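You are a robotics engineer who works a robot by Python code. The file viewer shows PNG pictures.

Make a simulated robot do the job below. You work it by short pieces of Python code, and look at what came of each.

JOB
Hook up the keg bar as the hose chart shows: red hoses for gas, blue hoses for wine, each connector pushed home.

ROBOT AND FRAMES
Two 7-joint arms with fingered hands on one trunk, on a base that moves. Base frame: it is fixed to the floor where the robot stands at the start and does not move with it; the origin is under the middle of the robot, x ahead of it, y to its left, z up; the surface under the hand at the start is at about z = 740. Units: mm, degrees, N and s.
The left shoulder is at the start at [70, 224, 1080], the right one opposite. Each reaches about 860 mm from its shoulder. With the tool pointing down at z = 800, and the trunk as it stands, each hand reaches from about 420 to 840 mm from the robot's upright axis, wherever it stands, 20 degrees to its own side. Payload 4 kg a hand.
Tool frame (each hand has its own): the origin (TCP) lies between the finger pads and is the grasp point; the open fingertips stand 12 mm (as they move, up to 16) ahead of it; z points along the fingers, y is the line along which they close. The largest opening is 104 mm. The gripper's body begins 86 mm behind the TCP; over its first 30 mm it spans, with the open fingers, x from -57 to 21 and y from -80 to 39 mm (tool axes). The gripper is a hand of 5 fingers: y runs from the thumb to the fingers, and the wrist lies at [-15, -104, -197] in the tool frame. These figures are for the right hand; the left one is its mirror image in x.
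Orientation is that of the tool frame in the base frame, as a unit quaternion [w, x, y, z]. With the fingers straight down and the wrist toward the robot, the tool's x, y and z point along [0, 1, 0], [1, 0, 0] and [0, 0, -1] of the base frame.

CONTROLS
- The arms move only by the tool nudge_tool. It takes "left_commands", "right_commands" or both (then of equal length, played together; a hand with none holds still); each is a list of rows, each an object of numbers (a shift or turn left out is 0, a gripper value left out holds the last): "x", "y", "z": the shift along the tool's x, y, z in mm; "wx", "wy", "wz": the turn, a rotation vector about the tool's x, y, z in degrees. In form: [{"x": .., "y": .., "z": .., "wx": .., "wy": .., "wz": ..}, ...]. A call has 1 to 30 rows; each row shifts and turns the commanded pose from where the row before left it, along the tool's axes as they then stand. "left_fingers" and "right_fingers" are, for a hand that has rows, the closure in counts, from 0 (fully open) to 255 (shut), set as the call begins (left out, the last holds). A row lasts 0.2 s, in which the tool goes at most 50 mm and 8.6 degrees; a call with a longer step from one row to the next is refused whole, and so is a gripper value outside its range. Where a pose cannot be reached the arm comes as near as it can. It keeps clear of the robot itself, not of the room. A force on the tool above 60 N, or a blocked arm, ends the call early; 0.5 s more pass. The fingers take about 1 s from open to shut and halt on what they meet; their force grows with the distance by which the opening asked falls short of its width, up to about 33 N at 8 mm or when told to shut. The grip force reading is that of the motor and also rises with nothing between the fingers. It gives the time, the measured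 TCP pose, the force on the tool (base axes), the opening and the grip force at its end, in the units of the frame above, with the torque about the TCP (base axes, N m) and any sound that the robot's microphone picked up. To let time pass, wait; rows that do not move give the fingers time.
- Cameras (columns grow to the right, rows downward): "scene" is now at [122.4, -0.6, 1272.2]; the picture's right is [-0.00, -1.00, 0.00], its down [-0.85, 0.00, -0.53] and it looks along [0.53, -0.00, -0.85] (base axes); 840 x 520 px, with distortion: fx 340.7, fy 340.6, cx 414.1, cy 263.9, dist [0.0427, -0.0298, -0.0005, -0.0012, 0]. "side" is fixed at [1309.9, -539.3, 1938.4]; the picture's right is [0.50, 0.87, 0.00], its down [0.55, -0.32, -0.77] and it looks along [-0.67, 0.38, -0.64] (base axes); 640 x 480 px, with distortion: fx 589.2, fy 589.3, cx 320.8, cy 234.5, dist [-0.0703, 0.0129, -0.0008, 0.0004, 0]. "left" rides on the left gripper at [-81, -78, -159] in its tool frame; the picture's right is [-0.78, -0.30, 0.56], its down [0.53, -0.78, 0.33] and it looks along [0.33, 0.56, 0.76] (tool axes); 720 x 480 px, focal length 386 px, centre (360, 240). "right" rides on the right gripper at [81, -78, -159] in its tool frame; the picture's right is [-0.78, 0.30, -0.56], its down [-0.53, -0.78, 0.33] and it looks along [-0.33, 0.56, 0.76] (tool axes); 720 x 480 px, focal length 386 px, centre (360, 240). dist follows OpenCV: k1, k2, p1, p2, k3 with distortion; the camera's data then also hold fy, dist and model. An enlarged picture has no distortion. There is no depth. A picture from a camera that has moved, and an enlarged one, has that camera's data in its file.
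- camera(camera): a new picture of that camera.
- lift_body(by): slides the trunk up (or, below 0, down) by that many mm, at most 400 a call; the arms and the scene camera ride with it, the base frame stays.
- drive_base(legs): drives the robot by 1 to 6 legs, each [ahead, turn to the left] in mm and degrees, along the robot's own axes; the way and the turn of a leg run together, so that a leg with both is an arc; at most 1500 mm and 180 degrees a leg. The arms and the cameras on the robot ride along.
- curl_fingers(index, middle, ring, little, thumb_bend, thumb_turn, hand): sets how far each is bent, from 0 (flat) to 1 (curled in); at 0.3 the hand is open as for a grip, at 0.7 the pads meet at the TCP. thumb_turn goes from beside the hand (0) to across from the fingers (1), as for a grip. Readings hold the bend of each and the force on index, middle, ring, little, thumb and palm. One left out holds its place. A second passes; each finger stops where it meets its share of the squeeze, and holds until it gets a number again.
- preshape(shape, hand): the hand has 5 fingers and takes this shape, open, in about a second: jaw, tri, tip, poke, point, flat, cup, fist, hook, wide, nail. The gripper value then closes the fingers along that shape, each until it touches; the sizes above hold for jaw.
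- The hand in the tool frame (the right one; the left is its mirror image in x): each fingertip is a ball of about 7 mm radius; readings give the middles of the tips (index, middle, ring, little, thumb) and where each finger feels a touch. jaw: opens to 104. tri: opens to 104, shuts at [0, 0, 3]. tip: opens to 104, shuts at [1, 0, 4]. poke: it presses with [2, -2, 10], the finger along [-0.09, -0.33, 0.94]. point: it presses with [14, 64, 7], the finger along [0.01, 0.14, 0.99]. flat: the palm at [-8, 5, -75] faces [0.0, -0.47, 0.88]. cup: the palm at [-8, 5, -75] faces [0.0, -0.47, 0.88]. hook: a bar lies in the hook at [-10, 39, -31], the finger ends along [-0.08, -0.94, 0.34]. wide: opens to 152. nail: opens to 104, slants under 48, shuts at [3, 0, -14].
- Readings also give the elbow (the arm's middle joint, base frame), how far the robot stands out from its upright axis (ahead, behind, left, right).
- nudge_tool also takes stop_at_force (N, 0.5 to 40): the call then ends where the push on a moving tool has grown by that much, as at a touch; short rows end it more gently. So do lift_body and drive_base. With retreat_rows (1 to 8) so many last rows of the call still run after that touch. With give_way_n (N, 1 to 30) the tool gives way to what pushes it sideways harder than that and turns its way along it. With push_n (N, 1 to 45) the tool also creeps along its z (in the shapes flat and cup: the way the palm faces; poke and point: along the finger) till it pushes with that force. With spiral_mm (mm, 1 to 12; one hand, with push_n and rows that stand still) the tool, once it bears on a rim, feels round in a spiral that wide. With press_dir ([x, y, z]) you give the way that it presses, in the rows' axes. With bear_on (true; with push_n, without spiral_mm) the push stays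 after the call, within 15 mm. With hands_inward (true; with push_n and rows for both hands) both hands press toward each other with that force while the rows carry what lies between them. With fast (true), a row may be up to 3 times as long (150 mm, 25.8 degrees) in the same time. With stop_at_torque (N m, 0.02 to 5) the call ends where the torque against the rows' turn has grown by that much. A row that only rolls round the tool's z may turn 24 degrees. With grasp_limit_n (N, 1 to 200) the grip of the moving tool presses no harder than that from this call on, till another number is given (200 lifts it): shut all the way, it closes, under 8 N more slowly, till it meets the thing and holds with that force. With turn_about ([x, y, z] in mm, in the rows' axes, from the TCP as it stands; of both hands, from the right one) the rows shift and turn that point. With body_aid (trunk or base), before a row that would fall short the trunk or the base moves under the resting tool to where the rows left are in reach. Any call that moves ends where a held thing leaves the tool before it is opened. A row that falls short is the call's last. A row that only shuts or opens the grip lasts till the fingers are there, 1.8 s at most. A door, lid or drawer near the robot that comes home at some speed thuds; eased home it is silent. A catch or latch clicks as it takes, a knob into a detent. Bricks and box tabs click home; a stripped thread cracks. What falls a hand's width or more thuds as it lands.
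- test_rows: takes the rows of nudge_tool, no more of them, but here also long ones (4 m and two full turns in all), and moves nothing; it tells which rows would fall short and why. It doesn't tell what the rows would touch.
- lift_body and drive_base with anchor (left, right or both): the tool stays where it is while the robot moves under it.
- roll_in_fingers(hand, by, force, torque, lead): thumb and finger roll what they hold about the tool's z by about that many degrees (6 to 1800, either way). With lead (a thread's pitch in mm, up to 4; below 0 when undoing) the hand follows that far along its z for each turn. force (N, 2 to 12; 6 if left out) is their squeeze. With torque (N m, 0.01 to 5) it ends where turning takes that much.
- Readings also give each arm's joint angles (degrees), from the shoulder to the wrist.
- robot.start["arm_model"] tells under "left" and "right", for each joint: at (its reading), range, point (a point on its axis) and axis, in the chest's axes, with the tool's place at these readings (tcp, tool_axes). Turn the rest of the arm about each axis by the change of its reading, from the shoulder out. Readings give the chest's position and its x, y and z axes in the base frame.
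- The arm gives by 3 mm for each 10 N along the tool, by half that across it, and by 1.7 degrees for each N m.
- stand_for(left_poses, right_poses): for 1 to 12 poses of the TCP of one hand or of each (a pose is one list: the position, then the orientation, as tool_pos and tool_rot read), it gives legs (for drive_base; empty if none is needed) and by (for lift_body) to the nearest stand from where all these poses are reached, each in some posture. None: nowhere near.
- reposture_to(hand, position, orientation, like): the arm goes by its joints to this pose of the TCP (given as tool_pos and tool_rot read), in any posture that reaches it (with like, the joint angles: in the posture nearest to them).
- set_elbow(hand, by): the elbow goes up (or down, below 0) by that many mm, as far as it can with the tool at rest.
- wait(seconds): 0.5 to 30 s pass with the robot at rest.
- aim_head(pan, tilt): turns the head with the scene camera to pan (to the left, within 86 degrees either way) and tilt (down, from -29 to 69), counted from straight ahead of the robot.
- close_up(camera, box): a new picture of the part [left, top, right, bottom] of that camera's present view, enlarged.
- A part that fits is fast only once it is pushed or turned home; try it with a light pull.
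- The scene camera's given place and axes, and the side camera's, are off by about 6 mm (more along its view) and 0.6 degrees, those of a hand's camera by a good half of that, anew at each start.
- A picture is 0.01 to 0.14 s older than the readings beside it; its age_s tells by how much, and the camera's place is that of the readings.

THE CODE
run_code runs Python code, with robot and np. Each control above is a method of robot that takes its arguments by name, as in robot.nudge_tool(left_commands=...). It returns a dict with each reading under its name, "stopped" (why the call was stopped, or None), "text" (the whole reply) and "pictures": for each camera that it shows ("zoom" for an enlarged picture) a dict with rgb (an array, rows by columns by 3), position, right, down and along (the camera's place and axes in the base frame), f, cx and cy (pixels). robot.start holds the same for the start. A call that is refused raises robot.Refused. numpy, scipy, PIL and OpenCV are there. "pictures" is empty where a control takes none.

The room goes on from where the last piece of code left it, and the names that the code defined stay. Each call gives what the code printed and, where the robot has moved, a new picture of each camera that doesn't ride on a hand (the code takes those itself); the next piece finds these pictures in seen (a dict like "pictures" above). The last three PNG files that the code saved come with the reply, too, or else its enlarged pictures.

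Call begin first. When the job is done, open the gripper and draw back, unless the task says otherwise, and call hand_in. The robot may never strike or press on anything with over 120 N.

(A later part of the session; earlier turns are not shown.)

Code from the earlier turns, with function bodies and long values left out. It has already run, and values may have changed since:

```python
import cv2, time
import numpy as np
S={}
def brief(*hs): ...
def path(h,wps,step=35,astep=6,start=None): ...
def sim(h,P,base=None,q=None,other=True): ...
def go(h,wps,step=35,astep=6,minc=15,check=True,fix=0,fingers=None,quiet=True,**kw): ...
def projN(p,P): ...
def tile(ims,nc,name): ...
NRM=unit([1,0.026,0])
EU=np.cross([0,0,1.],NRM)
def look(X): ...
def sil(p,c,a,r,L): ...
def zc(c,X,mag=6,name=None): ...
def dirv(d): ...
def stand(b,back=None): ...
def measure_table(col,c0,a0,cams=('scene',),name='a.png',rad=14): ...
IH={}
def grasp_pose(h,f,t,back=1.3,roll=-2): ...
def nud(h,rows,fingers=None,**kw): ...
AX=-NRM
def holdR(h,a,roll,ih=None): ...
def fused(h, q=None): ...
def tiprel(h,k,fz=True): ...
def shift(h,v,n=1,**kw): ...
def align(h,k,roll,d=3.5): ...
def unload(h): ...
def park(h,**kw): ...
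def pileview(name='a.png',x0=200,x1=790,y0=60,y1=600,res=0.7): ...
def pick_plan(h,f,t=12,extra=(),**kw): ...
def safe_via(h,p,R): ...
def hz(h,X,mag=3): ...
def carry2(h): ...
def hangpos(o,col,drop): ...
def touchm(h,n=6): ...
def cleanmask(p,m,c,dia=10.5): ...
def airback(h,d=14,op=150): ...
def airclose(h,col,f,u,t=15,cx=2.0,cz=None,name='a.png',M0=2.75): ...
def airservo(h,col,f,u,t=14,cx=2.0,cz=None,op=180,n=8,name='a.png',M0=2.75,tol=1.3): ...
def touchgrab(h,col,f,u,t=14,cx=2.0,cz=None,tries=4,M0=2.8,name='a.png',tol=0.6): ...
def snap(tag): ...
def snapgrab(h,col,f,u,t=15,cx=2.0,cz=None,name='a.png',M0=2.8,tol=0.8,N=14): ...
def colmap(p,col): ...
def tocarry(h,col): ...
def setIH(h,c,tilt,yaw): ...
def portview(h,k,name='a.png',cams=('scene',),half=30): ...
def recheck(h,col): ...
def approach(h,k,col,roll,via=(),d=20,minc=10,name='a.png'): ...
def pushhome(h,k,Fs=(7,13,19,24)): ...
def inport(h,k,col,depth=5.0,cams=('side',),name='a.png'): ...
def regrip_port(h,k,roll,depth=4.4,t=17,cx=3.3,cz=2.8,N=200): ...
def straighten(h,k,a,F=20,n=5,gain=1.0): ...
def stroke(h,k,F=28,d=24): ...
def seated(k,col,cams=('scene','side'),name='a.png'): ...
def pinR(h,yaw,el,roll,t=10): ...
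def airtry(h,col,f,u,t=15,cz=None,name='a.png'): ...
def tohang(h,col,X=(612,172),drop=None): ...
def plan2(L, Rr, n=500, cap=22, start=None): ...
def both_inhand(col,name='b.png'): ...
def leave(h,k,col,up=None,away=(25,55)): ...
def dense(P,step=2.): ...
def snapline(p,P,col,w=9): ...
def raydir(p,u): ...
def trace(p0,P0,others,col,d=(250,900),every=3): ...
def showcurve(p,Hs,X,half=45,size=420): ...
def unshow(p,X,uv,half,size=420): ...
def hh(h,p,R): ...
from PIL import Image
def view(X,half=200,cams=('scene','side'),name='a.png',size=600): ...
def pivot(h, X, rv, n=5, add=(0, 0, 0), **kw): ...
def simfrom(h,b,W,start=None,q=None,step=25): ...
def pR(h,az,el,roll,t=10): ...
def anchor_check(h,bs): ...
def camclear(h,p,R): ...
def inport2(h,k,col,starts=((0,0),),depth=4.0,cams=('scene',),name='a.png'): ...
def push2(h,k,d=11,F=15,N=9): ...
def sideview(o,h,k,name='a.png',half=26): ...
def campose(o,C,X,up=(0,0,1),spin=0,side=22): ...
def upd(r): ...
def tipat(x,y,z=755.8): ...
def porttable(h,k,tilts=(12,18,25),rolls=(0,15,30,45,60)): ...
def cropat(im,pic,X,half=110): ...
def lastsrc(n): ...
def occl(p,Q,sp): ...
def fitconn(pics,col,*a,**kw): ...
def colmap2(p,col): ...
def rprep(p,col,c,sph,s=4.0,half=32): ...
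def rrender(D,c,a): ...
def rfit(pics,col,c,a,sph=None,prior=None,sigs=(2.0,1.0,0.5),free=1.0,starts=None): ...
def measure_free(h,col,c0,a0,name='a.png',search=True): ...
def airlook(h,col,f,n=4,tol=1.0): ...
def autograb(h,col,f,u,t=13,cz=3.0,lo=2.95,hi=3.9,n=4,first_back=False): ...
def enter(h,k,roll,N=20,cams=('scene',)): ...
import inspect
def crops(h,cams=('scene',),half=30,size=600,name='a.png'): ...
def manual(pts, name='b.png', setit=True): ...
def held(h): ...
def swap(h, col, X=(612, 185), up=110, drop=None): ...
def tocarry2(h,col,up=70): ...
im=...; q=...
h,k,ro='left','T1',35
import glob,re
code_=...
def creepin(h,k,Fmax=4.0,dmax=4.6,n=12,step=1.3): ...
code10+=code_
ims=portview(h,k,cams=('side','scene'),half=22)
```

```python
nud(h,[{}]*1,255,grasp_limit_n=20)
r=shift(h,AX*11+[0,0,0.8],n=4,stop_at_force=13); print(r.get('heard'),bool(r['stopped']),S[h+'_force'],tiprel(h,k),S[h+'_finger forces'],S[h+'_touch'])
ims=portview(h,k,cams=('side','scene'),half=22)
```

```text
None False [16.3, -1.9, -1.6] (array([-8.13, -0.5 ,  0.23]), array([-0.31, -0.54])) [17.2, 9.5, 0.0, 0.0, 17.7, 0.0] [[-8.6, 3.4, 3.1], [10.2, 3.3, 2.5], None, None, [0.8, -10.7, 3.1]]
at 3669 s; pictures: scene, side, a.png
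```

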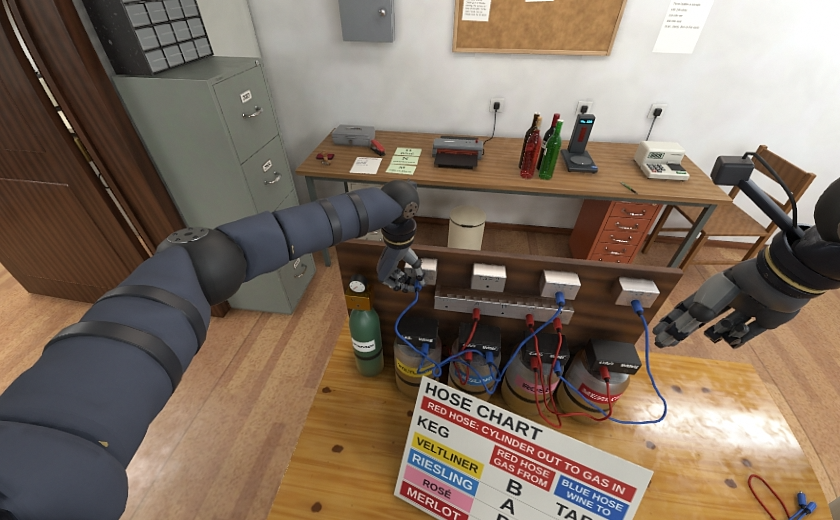

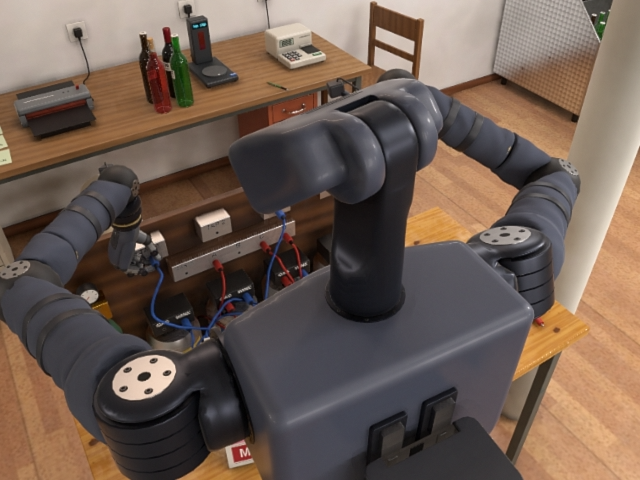

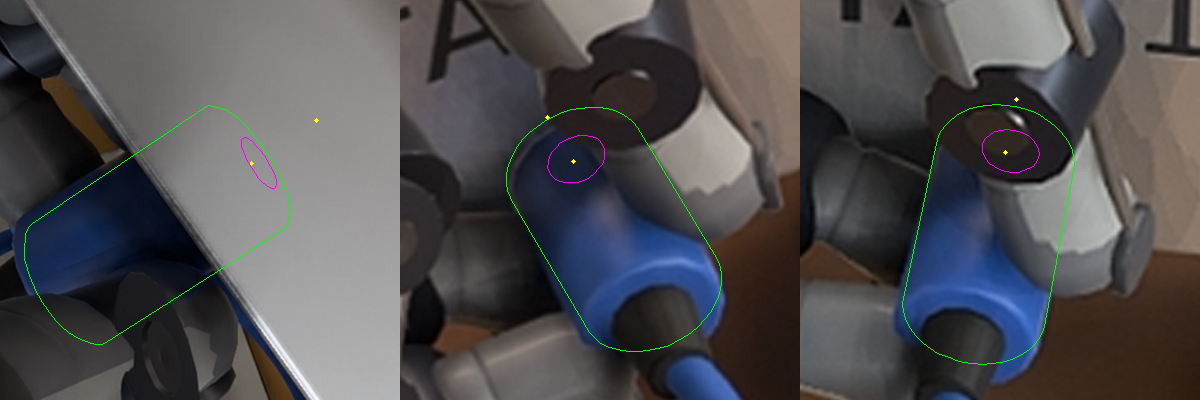

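```python
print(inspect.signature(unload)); unload(h); print(S[h+'_force'],tiprel(h,k))
nud(h,[{}]*5,195); print(S[h+'_force'],S[h+'_finger forces'],S[h+'_finger_gap'])
ims=portview(h,k,cams=('side','scene'),half=26)
```

```text
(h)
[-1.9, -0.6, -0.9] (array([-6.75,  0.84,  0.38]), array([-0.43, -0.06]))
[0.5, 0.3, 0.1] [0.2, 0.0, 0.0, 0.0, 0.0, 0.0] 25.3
at 3675 s; pictures: scene, side, a.png
```

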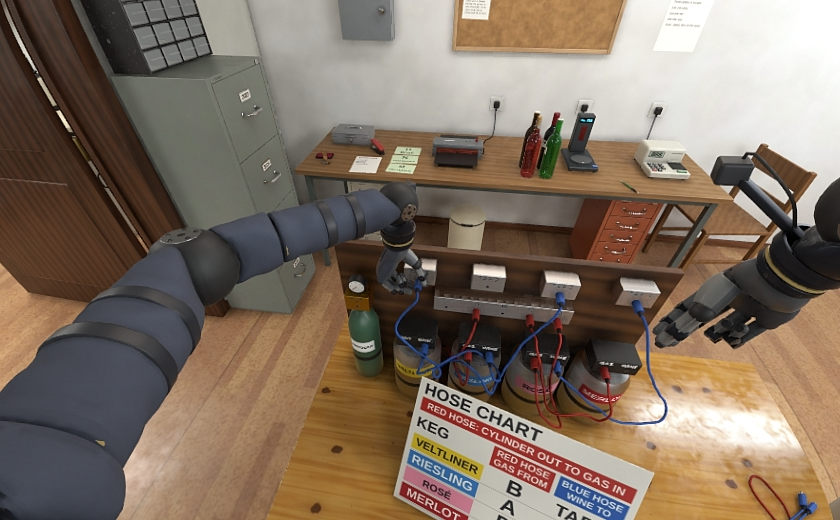

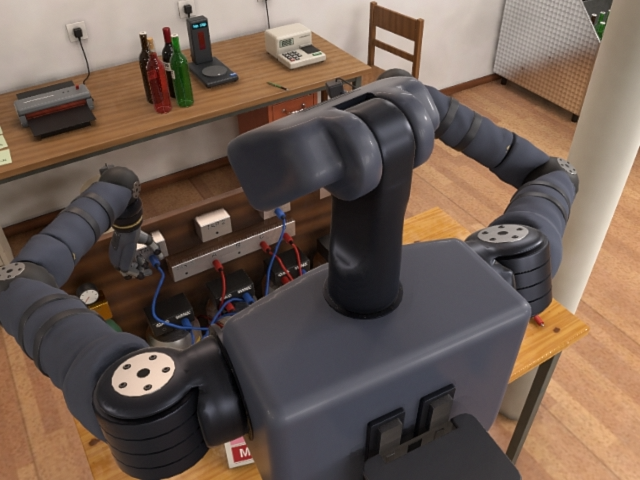

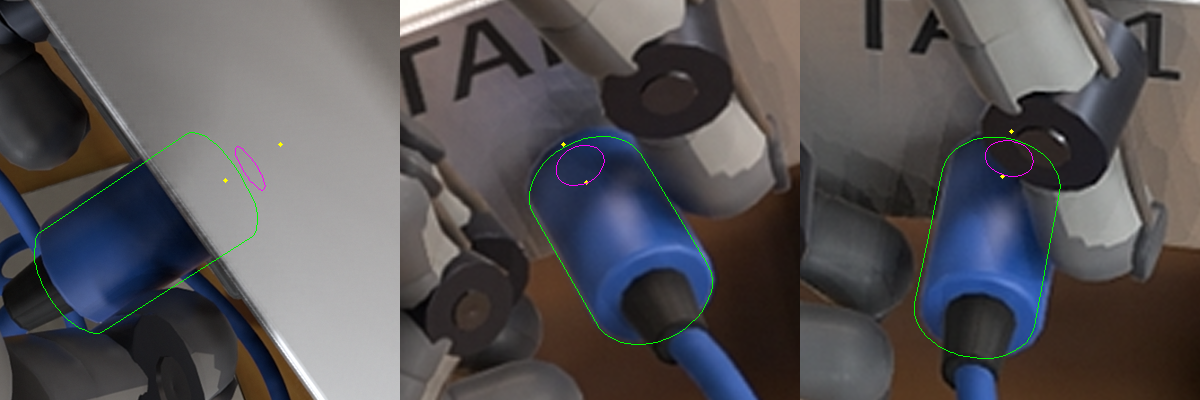

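```python
print(tiprel(h,k)); shift(h,NRM*4)
ok=regrip_port(h,k,ro,depth=6.3,t=18,cx=9.5,cz=5.2); print(ok,S[h+'_force'])
ims=portview(h,k,cams=('side','scene'),half=26)
```

```text
(array([-4.75, -0.49,  0.17]), array([-0.27, -0.04]))
regrip err [-0.9  0.4 -0.4]
True [-0.4, -0.4, 0.5]
at 3678 s; pictures: scene, side, a.png
```

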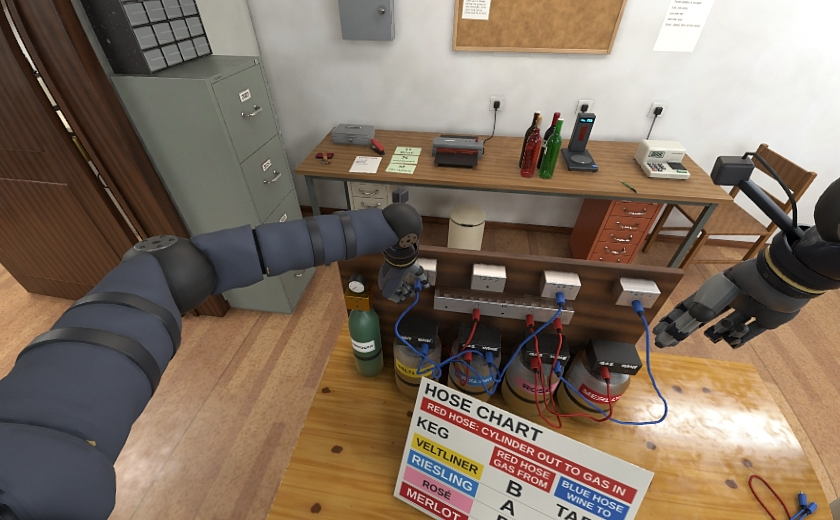

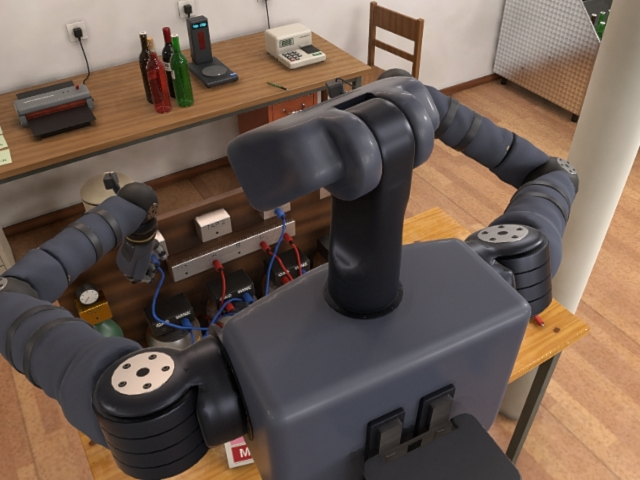

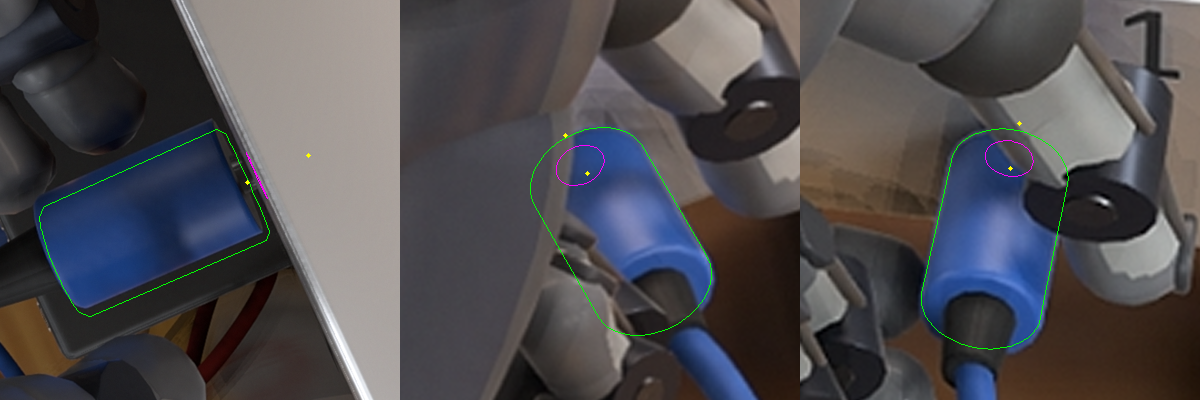

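```python
nud(h,[{}]*6,255,grasp_limit_n=9); ok=push2(h,k,d=8,F=14,N=9); print(ok)
ims=portview(h,k,cams=('scene',),half=26)
```

```text
touch z [3.4 3.  2.8] M 3.07 dz [-0.6 -1.  -0.3] dx [-0.2 -5.1 -0.1] x [-9.2  4.6  0.2] y [ 9.1  7.2 -6.7] gap 9.2 F [5.5, 5.0, 7.1]
   [heard] snap
push snap False [11.2, -2.5, 0.3] [-9.42 -0.51 -0.65]
   touch z [4.1 3.7 3.2] M 3.65 dz [-0.1 -0.3  0.4] dx [ 0.4 -4.5 -0.6] x [-8.   5.2  1. ] y [ 8.   7.8 -7. ] gap 11.0 F [5.8, 10.7, 7.6]
True
at 3682 s; pictures: scene, side, a.png
```

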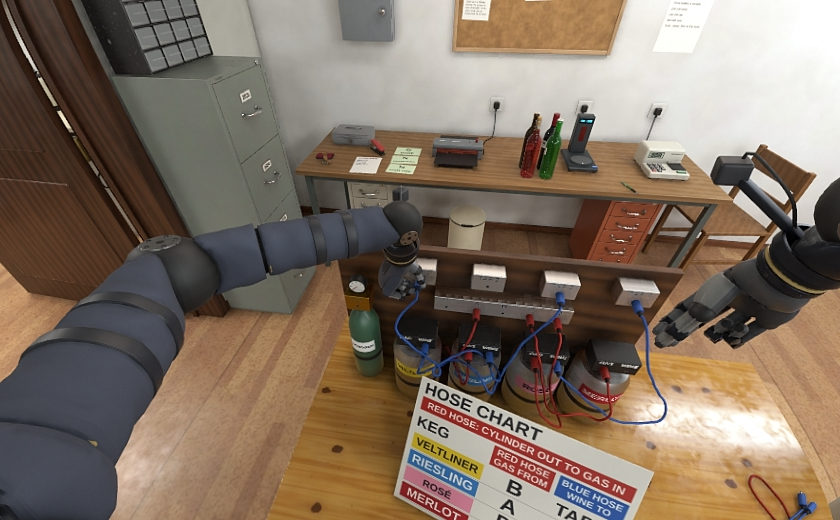

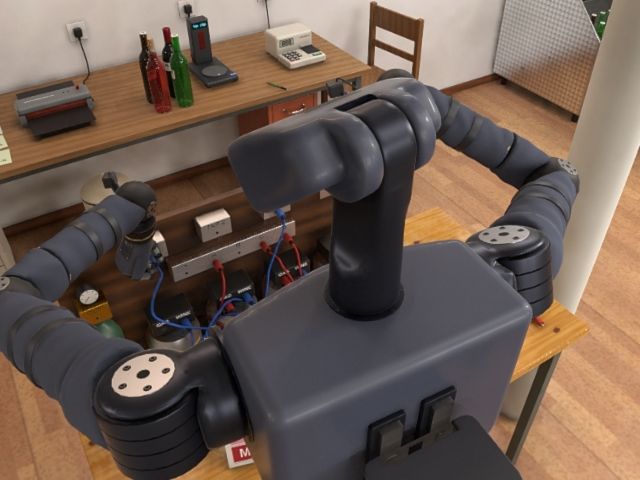

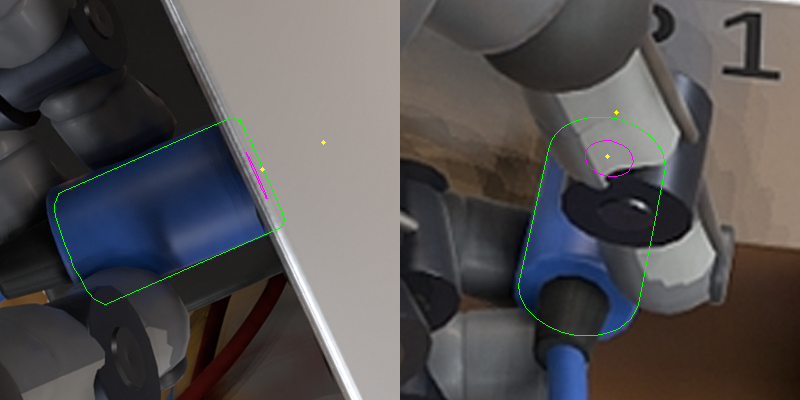

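```python
ok=leave(h,k,'blue'); print(ok); look([400,-300,1020]); view([420,-330,1010],half=190)
```

```text
pull [] [-2.8, -0.5, 0.0] [-7.3   1.59 -0.19]
out []
released True
T1 seated: out 12.5 right 0.6 up -0.3 [77, 77]
True
at 3700 s; pictures: scene, side, c.png, a.png
```

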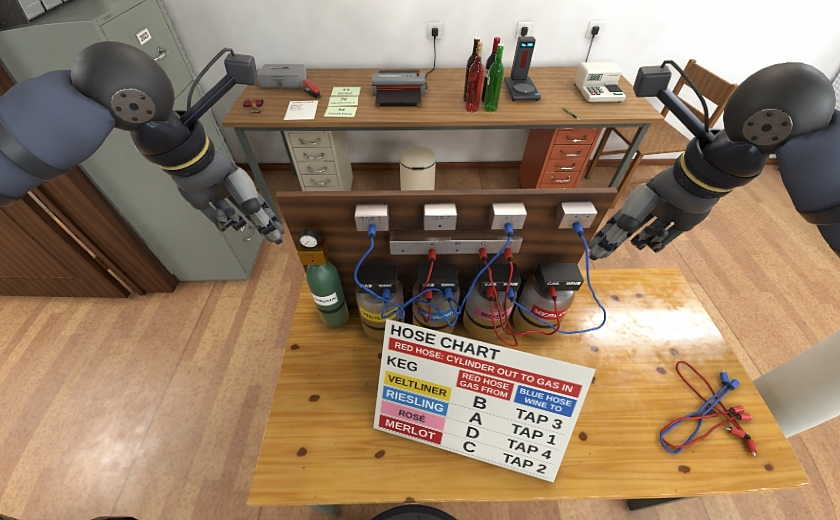

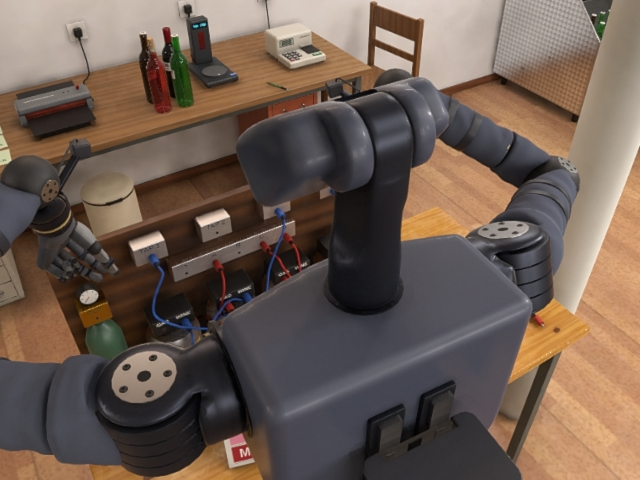

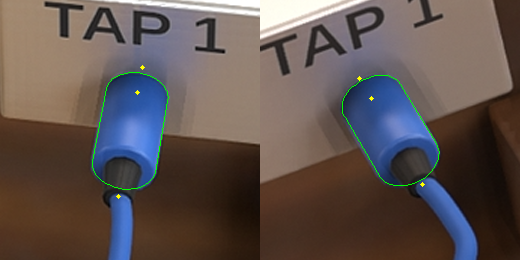

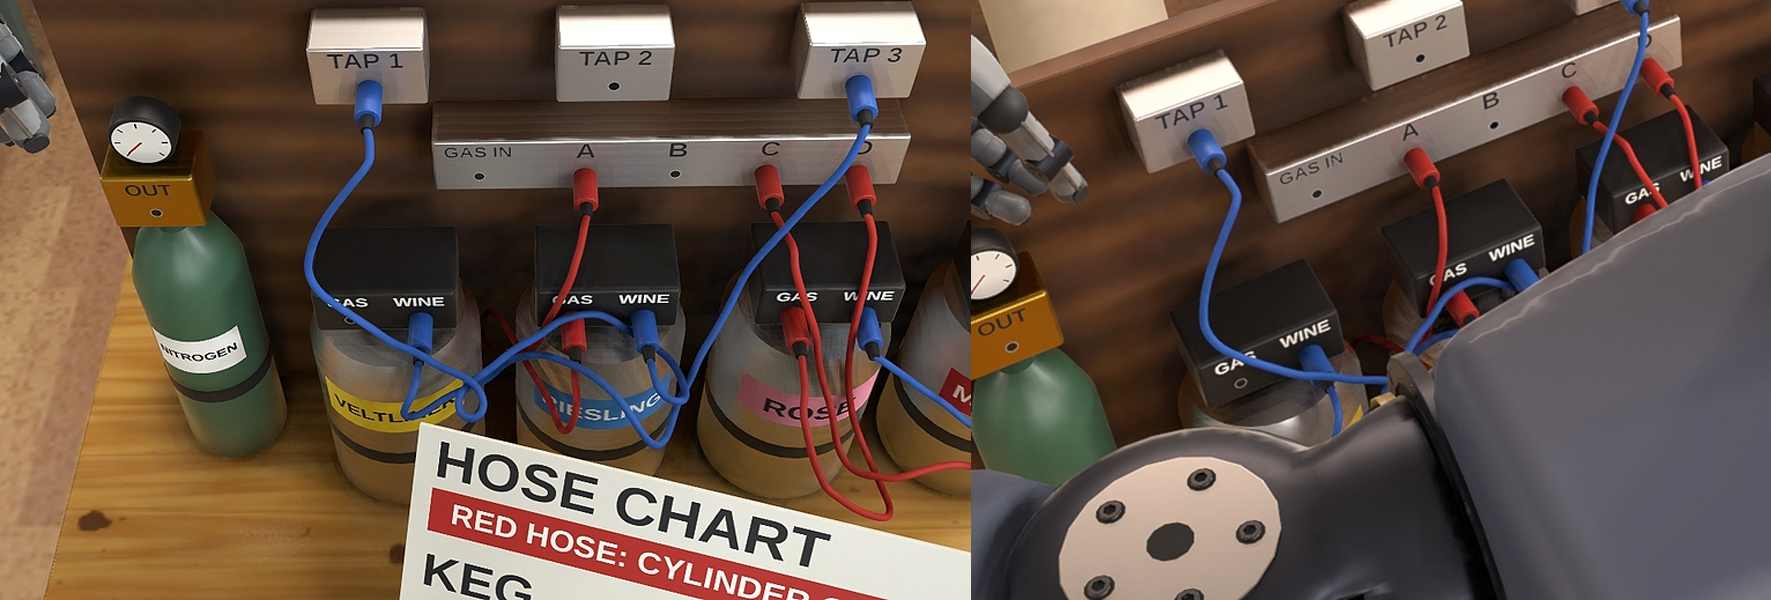

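```python
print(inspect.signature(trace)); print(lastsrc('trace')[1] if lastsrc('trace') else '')
X=np.array([430,-390,1020.]); qa=zc('scene',X,mag=4); qb=zc('side',X,mag=4)
Image.fromarray(np.asarray(qa['rgb']).astype(np.uint8)).save('a.png'); Image.fromarray(np.asarray(qb['rgb']).astype(np.uint8)).save('b.png')
```

```text
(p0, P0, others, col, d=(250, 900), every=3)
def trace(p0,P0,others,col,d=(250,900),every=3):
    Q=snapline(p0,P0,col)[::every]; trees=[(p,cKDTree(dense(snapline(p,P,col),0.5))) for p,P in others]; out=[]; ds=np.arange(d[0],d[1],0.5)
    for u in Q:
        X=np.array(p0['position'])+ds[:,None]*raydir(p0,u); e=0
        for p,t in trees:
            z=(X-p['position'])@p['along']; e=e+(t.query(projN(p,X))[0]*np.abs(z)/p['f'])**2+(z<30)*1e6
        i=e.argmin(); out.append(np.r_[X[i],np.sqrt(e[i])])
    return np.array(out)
at 3700 s; pictures: a.png, b.png
```

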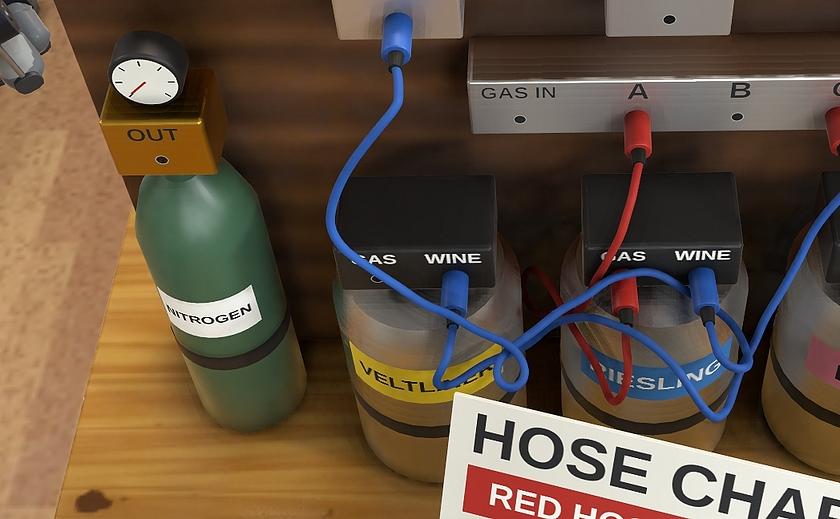

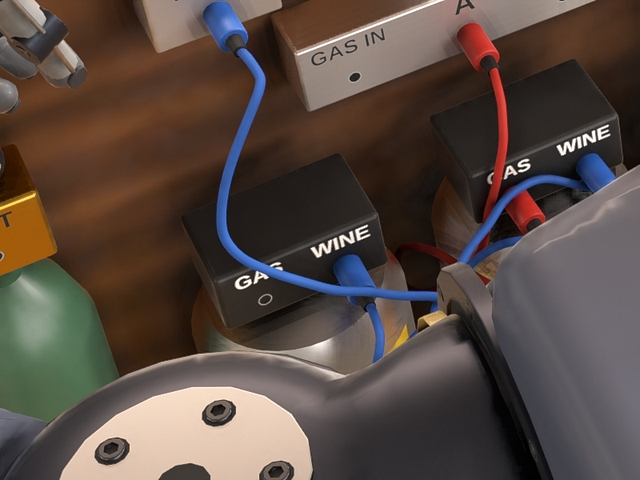

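```python
T=trace(qa,[(397,72),(398,100),(370,142),(342,180),(331,215),(340,245),(375,272),(420,300),(470,325),(505,345)],[(qb,[(245,55),(260,80),(243,135),(226,185),(224,235),(250,262),(300,282),(360,292),(435,297)])],'blue',d=(500,1000),every=12)
print(T.round(0))
keepIH=dict(IH)
for h_,k_,ro_ in (('left','VG',(0,15,30,45,60)),('right','VG',(0,15,30,45,60)),('right','B',(0,10,15,25,35)),('left','B',(0,10,20,30,40)),('left','OUT',(0,15,30,45)),('right','IN',(0,10,20,30,40)),('left','IN',(0,10,20,30,40)),('right','MW',(0,15,30,45,60)),('left','T2',(0,15,30,45))):
    porttable(h_,k_,(3,10,17),ro_)
IH.clear(); IH.update(keepIH)
```

```text
[[ 376. -398. 1116.    1.]
 [ 407. -409. 1099.    0.]
 [ 416. -434. 1058.    0.]
 [ 424. -426. 1013.    0.]
 [ 430. -394.  982.    0.]
 [ 443. -356.  967.    0.]]
left VG tilt 3 r0 cam-7 chart64/50 plug11 | r15 cam-27 chart72/60 plug-2 | r30 cam-22 chart81/70 plug17 | r45 cam9 chart90/79 plug38 | r60 cam-19 chart97/85 plug46
left VG tilt 10 r0 cam-1 chart56/45 plug10 | r15 cam-10 chart69/57 plug5 | r30 cam-6 chart77/66 plug24 | r45 cam20 chart84/73 plug38 | r60 cam-14 chart91/80 plug45
left VG tilt 17 r0 cam17 chart43/36 plug10 | r15 cam13 chart59/53 plug13 | r30 cam16 chart73/61 plug28 | r45 cam25 chart79/68 plug37 | r60 cam-4 chart84/73 plug45
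right VG tilt 3 r0 cam4 chart46/30 plug22 | r15 cam-7 chart37/16 plug10 | r30 cam-26 chart34/11 plug-2 | r45 cam-21 chart39/18 plug-8 | r60 cam-1 chart39/16 plug1
right VG tilt 10 r0 cam11 chart37/23 plug21 | r15 cam0 chart27/7 plug10 | r30 cam-9 chart25/2 plug-2 | r45 cam-9 chart28/8 plug-8 | r60 cam-1 chart26/4 plug0
right VG tilt 17 r0 cam18 chart29/17 plug20 | r15 cam19 chart19/1 plug9 | r30 cam13 chart19/-3 plug-2 | r45 cam13 chart16/-2 plug-8 | r60 cam16 chart14/-8 plug0
right B tilt 3 r0 cam-2 chart158/137 plug20 | r10 cam1 chart158/137 plug16 | r15 cam2 chart158/137 plug11 | r25 cam9 chart157/136 plug1 | r35 cam21 chart156/135 plug-9
right B tilt 10 r0 cam11 chart151/131 plug19 | r10 cam13 chart152/131 plug16 | r15 cam13 chart152/130 plug11 | r25 cam18 chart151/129 plug1 | r35 cam30 chart150/128 plug-9
right B tilt 17 r0 cam25 chart145/124 plug19 | r10 cam25 chart146/125 plug16 | r15 cam25 chart146/124 plug11 | r25 cam28 chart145/123 plug1 | r35 cam38 chart144/122 plug-8
left B tilt 3 r0 cam10 chart148/128 plug20 | r10 cam18 chart145/125 plug16 | r20 cam4 chart142/121 plug6 | r30 cam1 chart138/117 plug-4 | r40 cam-2 chart132/112 plug-8
left B tilt 10 r0 cam19 chart142/122 plug19 | r10 cam26 chart139/119 plug15 | r20 cam15 chart136/115 plug6 | r30 cam13 chart130/111 plug-4 | r40 cam11 chart123/103 plug-8
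left B tilt 17 r0 cam30 chart136/116 plug19 | r10 cam37 chart134/113 plug16 | r20 cam28 chart128/109 plug6 | r30 cam25 chart121/102 plug-4 | r40 cam25 chart115/95 plug-6
left OUT tilt 3 r0 cam10 chart190/175 plug59 | r15 cam25 chart199/185 plug98 | r30 cam27 chart207/193 plug115 | r45 cam18 chart214/201 plug131
left OUT tilt 10 r0 cam23 chart181/172 plug64 | r15 cam37 chart197/184 plug100 | r30 cam38 chart205/191 plug115 | r45 cam30 chart212/199 plug131
left OUT tilt 17 r0 cam40 chart169/162 plug68 | r15 cam48 chart195/182 plug101 | r30 cam48 chart201/189 plug115 | r45 cam46 chart206/198 plug131
right IN tilt 3 r0 cam-2 chart126/107 plug-4 | r10 cam2 chart126/106 plug10 | r20 cam15 chart125/105 plug10 | r30 cam14 chart124/103 plug1 | r40 cam0 chart122/101 plug-5
right IN tilt 10 r0 cam11 chart119/100 plug-4 | r10 cam13 chart119/99 plug10 | r20 cam23 chart118/98 plug11 | r30 cam24 chart117/96 plug1 | r40 cam13 chart116/94 plug-5
right IN tilt 17 r0 cam16 chart113/93 plug-2 | r10 cam25 chart113/92 plug10 | r20 cam32 chart112/91 plug11 | r30 cam36 chart111/90 plug2 | r40 cam27 chart110/88 plug-5
left IN tilt 3 r0 cam-1 chart118/99 plug9 | r10 cam13 chart115/96 plug0 | r20 cam16 chart113/92 plug1 | r30 cam2 chart110/89 plug-7 | r40 cam-2 chart107/86 plug-20
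left IN tilt 10 r0 cam12 chart111/92 plug10 | r10 cam22 chart109/89 plug1 | r20 cam25 chart106/86 plug1 | r30 cam14 chart104/83 plug-5 | r40 cam11 chart101/80 plug-18
left IN tilt 17 r0 cam26 chart105/85 plug11 | r10 cam32 chart103/82 plug2 | r20 cam36 chart100/80 plug3 | r30 cam27 chart98/77 plug1 | r40 cam22 chart96/75 plug-9
right MW tilt 3 r0 cam-7 chart157/136 plug11 | r15 cam-27 chart163/141 plug-3 | r30 cam-22 chart167/145 plug17 | r45 cam8 chart171/149 plug38 | r60 cam27 chart174/153 plug46
right MW tilt 10 r0 cam0 chart142/121 plug10 | r15 cam-10 chart152/131 plug4 | r30 cam-8 chart159/139 plug24 | r45 cam30 chart165/143 plug38 | r60 cam47 chart168/147 plug45
right MW tilt 17 r0 cam18 chart126/106 plug10 | r15 cam12 chart137/117 plug12 | r30 cam14 chart146/126 plug28 | r45 cam45 chart154/135 plug37 | r60 cam67 chart162/142 plug44
left T2 tilt 3 r0 cam69 chart187/173 plug93 | r15 cam75 chart181/166 plug85 | r30 cam74 chart173/158 plug74 | r45 cam67 chart165/149 plug57
left T2 tilt 10 r0 cam71 chart180/165 plug90 | r15 cam78 chart174/159 plug84 | r30 cam78 chart167/152 plug74 | r45 cam71 chart160/144 plug57
left T2 tilt 17 r0 cam74 chart173/158 plug87 | r15 cam81 chart167/152 plug81 | r30 cam81 chart161/146 plug74 | r45 cam75 chart153/139 plug58
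at 3700 s; pictures: none, as the robot has not moved
```

```python
h='left'; setIH(h,[-2,0,3],14,0); nud(h,[{}]*3,215,grasp_limit_n=14)
R=holdR(h,AX,45)
W=[(np.array([440,-500,1150.]),R),(np.array([428,-490,1030.]),R),(np.array([425,-470,1012.]),R)]
print(sim(h,path(h,W+[(np.array([425,-392,1012.]),R)],20,6)))
go(h,W,step=18,minc=8); r=go(h,[(np.array([425,-392,1012.]),R)],step=8,minc=4,stop_at_force=3); brief(h); view([420,-390,1020],half=150)
```

```text
{'err': 0.0, 'jm': 25, 'q': array([ 35.,  23., -41.,  85.,  37., -86., 139.]), 'bar': (14, 4), 'chart': (53, 13), 'pillar': (1038, 0), 'plugs': (32, 5), 'table': (248, 5), 'other': (330, 26)}
t 3708.5 stopped None base [1017.7 -302.1  176.8 1422.5]
  left [423.5, -391.7, 1012.2] [-0.378, 0.917, 0.057, -0.117] F [0.0, -0.1, -0.5] gap 15.3 grip 0.0 q [64.0, 36.0, -87.0, 86.0, 63.0, -64.0, 158.0]
at 3709 s; pictures: scene, side, a.png
```

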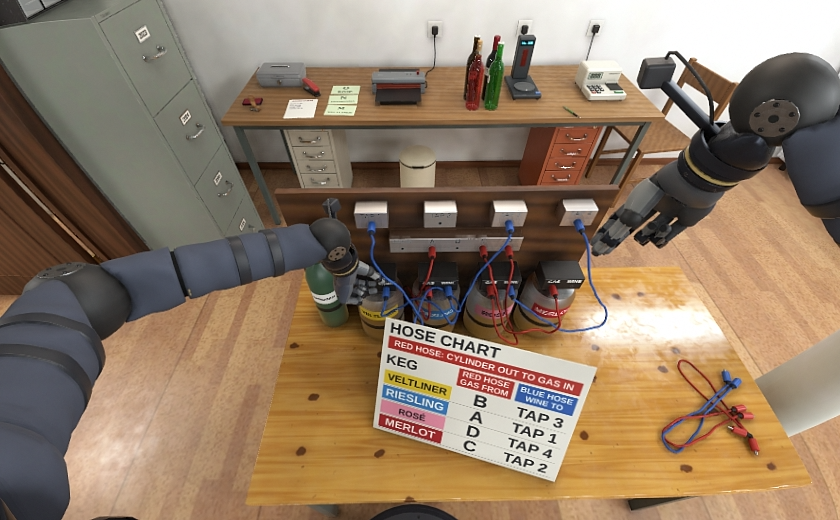

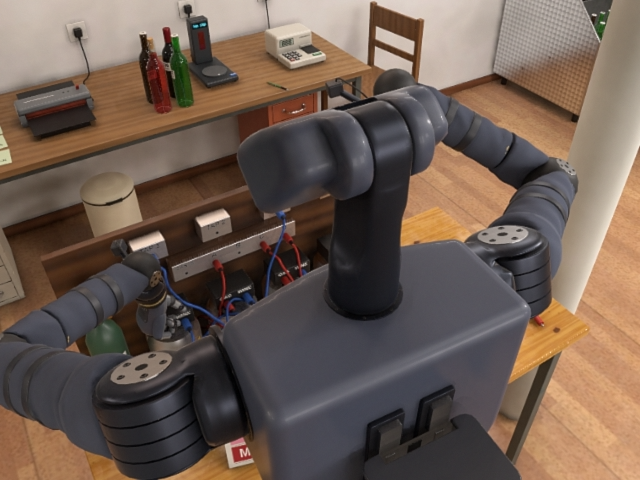

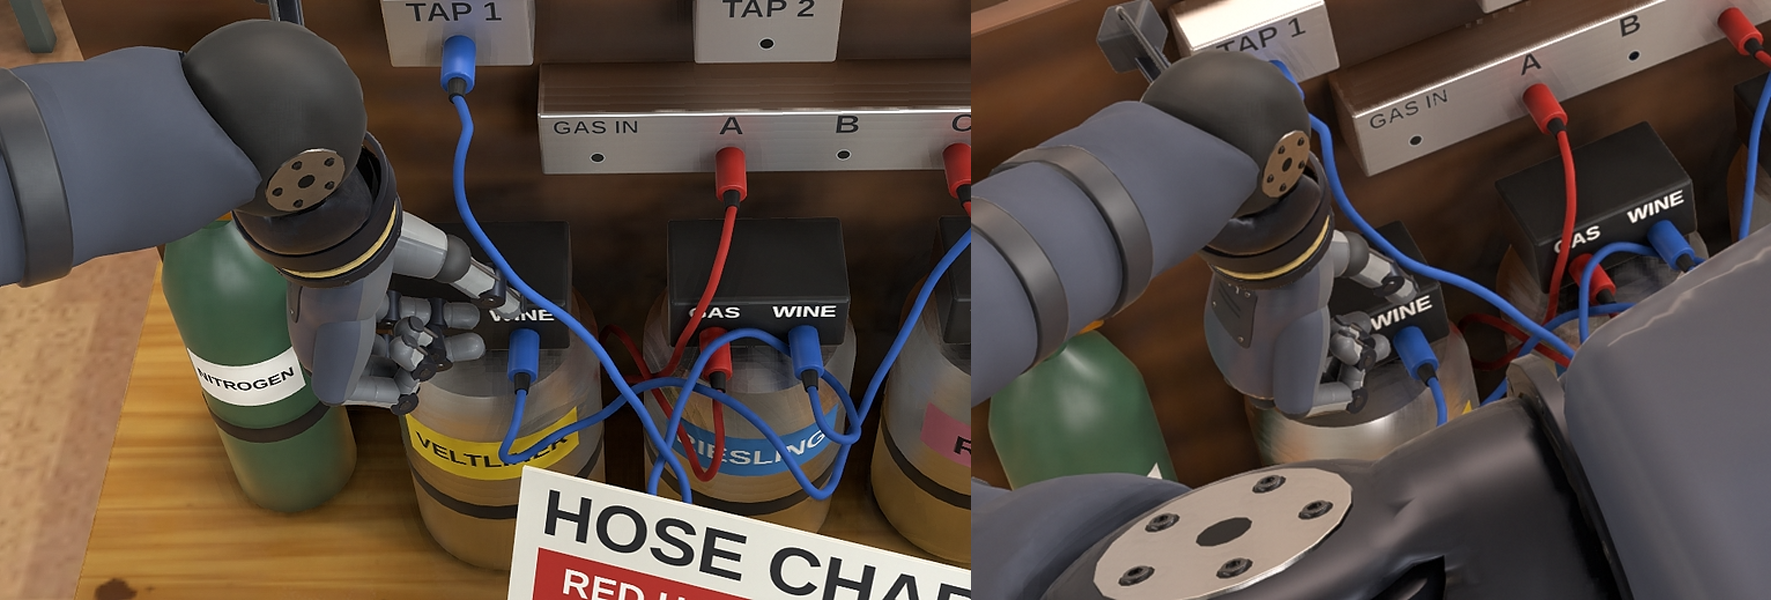

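```python
go(h,[(np.array([428,-480,1020.]),R),(np.array([445,-500,1150.]),R),park(h)],step=18,minc=6); IH.pop('left',None)
view([420,-390,1020],half=150,name='b.png')
stand((1100,170,180,1400)); look([560,440,740])
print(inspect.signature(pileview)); pileview(x0=290,x1=790,y0=180,y1=600,res=0.5)
```

```text
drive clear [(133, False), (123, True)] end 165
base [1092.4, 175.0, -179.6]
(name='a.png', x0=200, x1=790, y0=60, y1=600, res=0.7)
at 3727 s; pictures: scene, side, b.png, a.png
```

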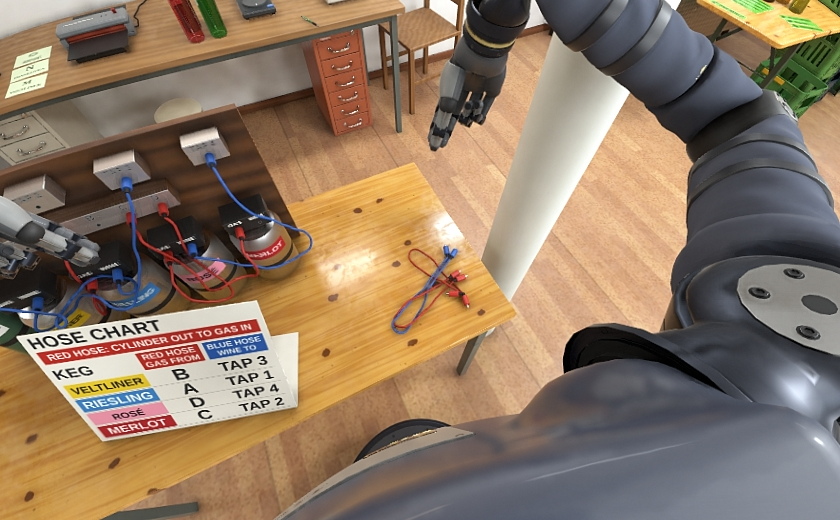

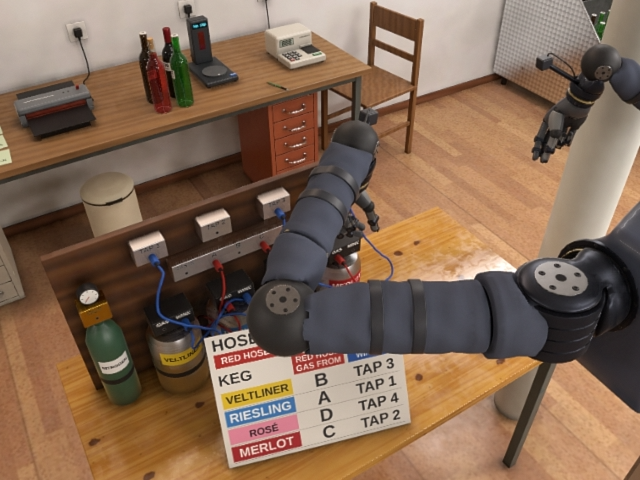

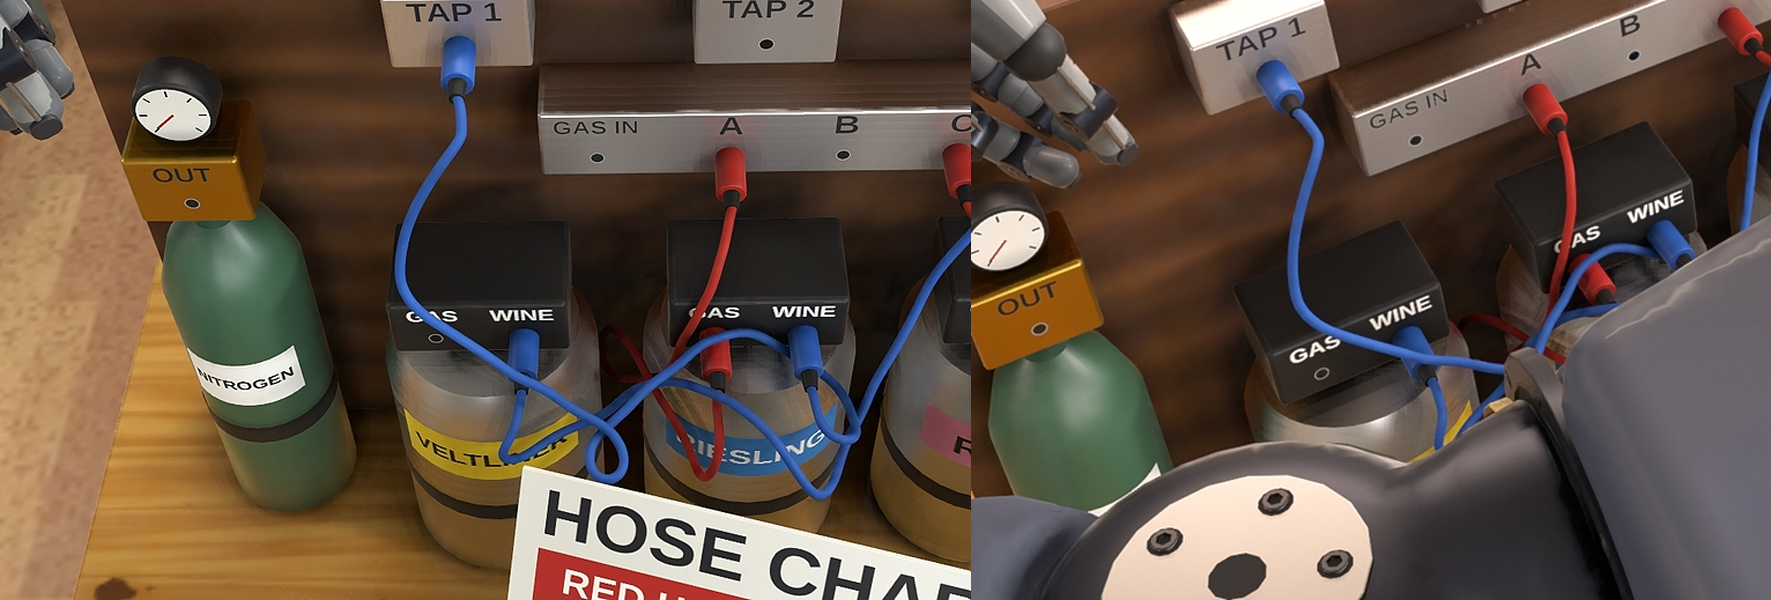

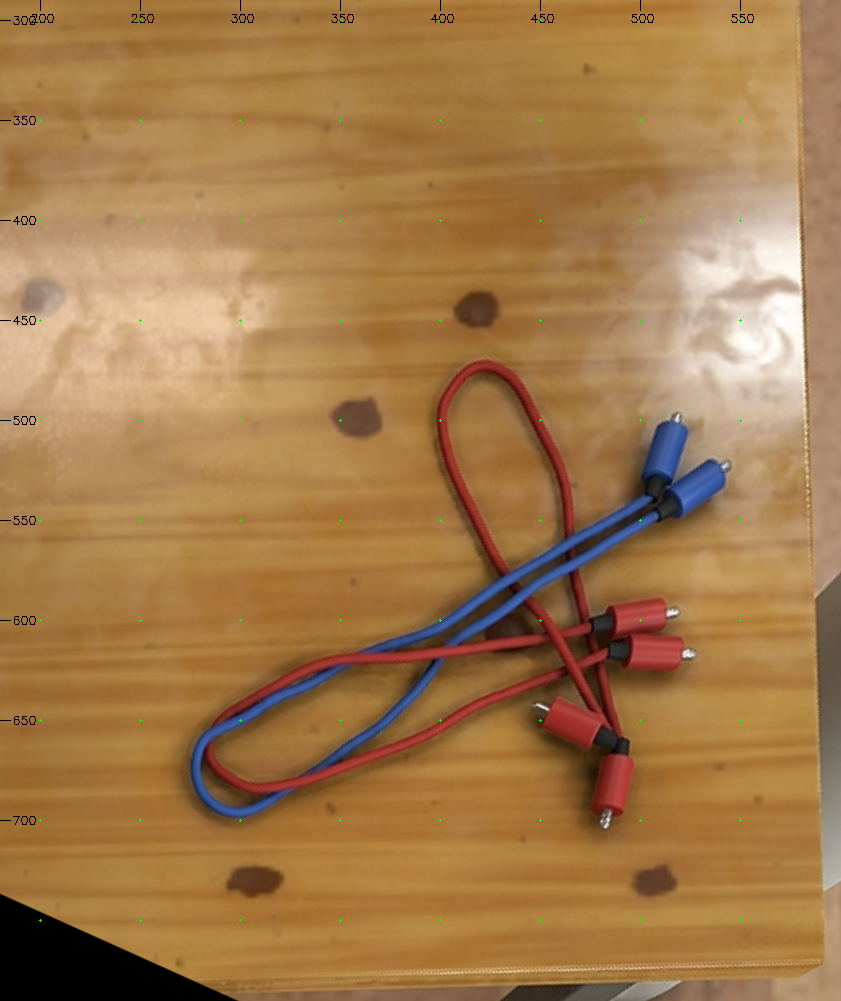

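```python
FR={}
ims=[]
for nm,c_,d_ in (('a',(652,466,747.7),-118),('b',(683,486,747.7),-8),('c',(597,499,747.7),97),('d',(616,508,747.7),88)):
    FR[nm]=measure_table('red',np.array(c_,float),dirv(d_),name=None,rad=9)
q=zc('scene',[640,480,748],mag=6); im=np.asarray(q['rgb']).astype(np.uint8).copy()
for f in FR.values():
    V,_=sil(q,f['c'],f['a'],f['r'],f['L']); cv2.polylines(im,[np.round(V).astype(np.int32)],True,(0,255,0),1)
Image.fromarray(im).save('a.png')
for h_ in ('right','left'):
    p,R=grasp_pose(h_,FR['a'],10); print(h_,p.round(0),R.round(2).T.tolist()); 
    b_=pick_plan(h_,FR['a'],t=10); print(b_)
```

```text
Traceback (most recent call last):
  File "code460", line 4, in <module>
    FR[nm]=measure_table('red',np.array(c_,float),dirv(d_),name=None,rad=9)
           ~~~~~~~~~~~~~^^^^^^^^^^^^^^^^^^^^^^^^^^^^^^^^^^^^^^^^^^^^^^^^^^^
TypeError: 'numpy.float64' object is not callable
at 3727 s; pictures: 5648_zoom.png
```

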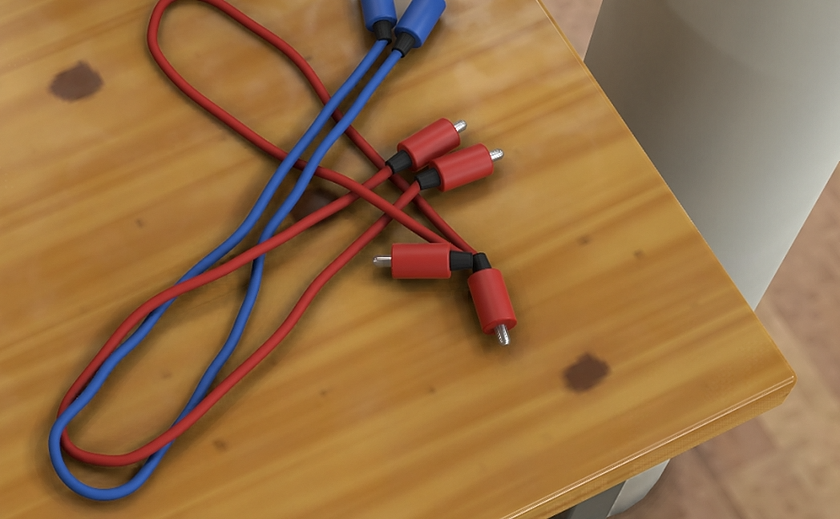

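```python
def ang(v): return float(np.degrees(np.arctan2(v[1],v[0])))
names=set()
for fn_ in sorted(glob.glob('/workdir/runs/start0/lib*.py')): names|=set(re.findall(r'^def (\w+)',open(fn_).read(),re.M))|set(re.findall(r'^(\w+)\s*=\s*lambda',open(fn_).read(),re.M))
names|=set(re.findall(r'^def (\w+)',code10,re.M))
print([n_ for n_ in names if not callable(globals().get(n_))])
FR={}
for nm,c_,d_ in (('a',(652,466,747.7),-118),('b',(683,486,747.7),-8),('c',(597,499,747.7),97),('d',(616,508,747.7),88)):
    FR[nm]=measure_table('red',np.array(c_,float),dirv(d_),name=None,rad=9)
q=zc('scene',[640,480,748],mag=6); im=np.asarray(q['rgb']).astype(np.uint8).copy()
for f in FR.values():
    V,_=sil(q,f['c'],f['a'],f['r'],f['L']); cv2.polylines(im,[np.round(V).astype(np.int32)],True,(0,255,0),1)
Image.fromarray(im).save('a.png')
for h_ in ('right','left'):
    p,R=grasp_pose(h_,FR['a'],10); print(h_,p.round(0),R.round(2).T.tolist()); 
    b_=pick_plan(h_,FR['a'],t=10); print(b_)
```

```text
[]
conn [652.14 466.01 747.05] -114.9 pitch 0.0 [65] (0.22, 0.124, 0.11, [])
conn [682.85 485.98 747.05] -12.0 pitch -0.0 [84] (0.31, 0.115, 0.06, [])
conn [599.45 497.59 747.05] 98.6 pitch 0.0 [57] (0.2, 0.15, 0.09, [])
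conn [616.75 505.93 747.05] 88.2 pitch 0.0 [61] (0.19, 0.132, 0.12, [])
right [653. 468. 757.] [[-0.41, -0.9, 0.17], [-0.91, 0.42, 0.03], [-0.1, -0.14, -0.98]]
hand clear {'bar': (397, 24), 'chart': (325, 24), 'plugs': (427, 24)} {'bar': (400, 24), 'chart': (324, 24), 'plugs': (426, 24)}
here 30 stand [1093.  175.  180. 1400.] 30 [(47, [24, 45, -82, 78, -17, -42, 124]), (50, [-6, 41, -31, 99, -5, -48, 79])]
((np.float64(1092.9), np.float64(174.7), np.float64(180.47554405008265), np.float64(1400.0)), 30)
left [653. 468. 757.] [[0.42, 0.89, -0.17], [0.91, -0.42, 0.03], [-0.04, -0.17, -0.98]]
hand clear {'bar': (359, 24), 'chart': (398, 24), 'plugs': (414, 24)} {'bar': (362, 24), 'chart': (394, 24), 'plugs': (414, 24)}
here -60 stand [1074.  211.  135. 1180.] 22.1 [(22, [75, 12, -111, 52, 122, -91, -122]), (22, [90, 15, -121, 65, 136, -89, -119])]
((np.float64(1073.9691666511035), np.float64(211.1805081376507), np.float64(135.0), np.float64(1180.154126521944)), 22.112835545367364)
at 3727 s; pictures: a.png
```

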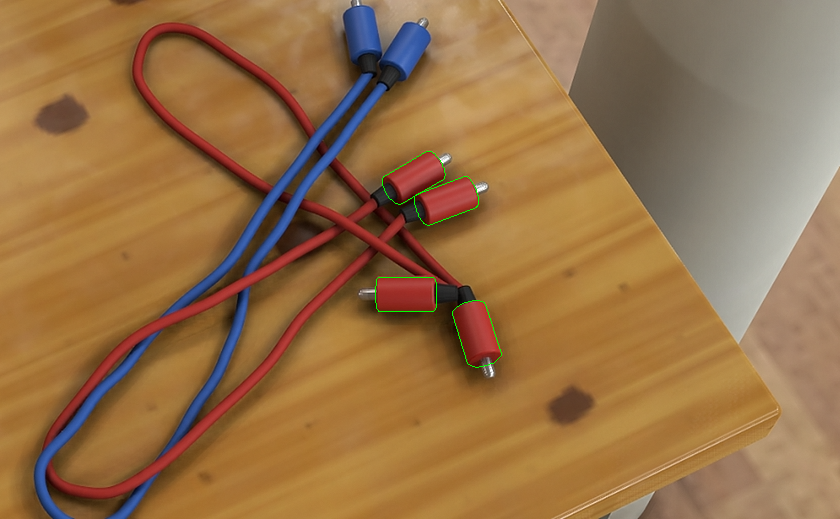

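```python
h='right'; p,R=grasp_pose(h,FR['a'],5)
upd(robot.preshape(shape='poke',hand=h)); print(S['right_fingertips'])
ft=np.array(S['right_fingertips'][0],float)
A0=np.array([634.5,458.5,749.5]); p0=A0-R@ft; print(p0)
go(h,[(safe_via(h,p0,R),R),(p0+[0,0,22],R)],minc=10); upd(robot.wait(seconds=0.5)); look([640,470,750])
pf,Rf=fused(h); print('tip',pf+Rf@np.array(S['right_fingertips'][0]))
q=hz(h,np.array([640,462,748.]),2.5); im=np.asarray(q['rgb']).astype(np.uint8).copy()
for X_ in (A0,FR['a']['c']): cv2.circle(im,tuple(int(v) for v in projN(q,X_)),4,(0,255,0),-1)
Image.fromarray(im).save('a.png')
```

```text
[[1.5, 4.7, 4.4], [-8.8, -2.9, -43.9], [-24.9, -8.6, -49.8], [-40.1, -7.9, -55.4], [11.3, 1.7, -38.8]]
[639.69 458.16 753.59]
tip [638.98 454.62 771.77]
at 3734 s; pictures: scene, side, a.png
```

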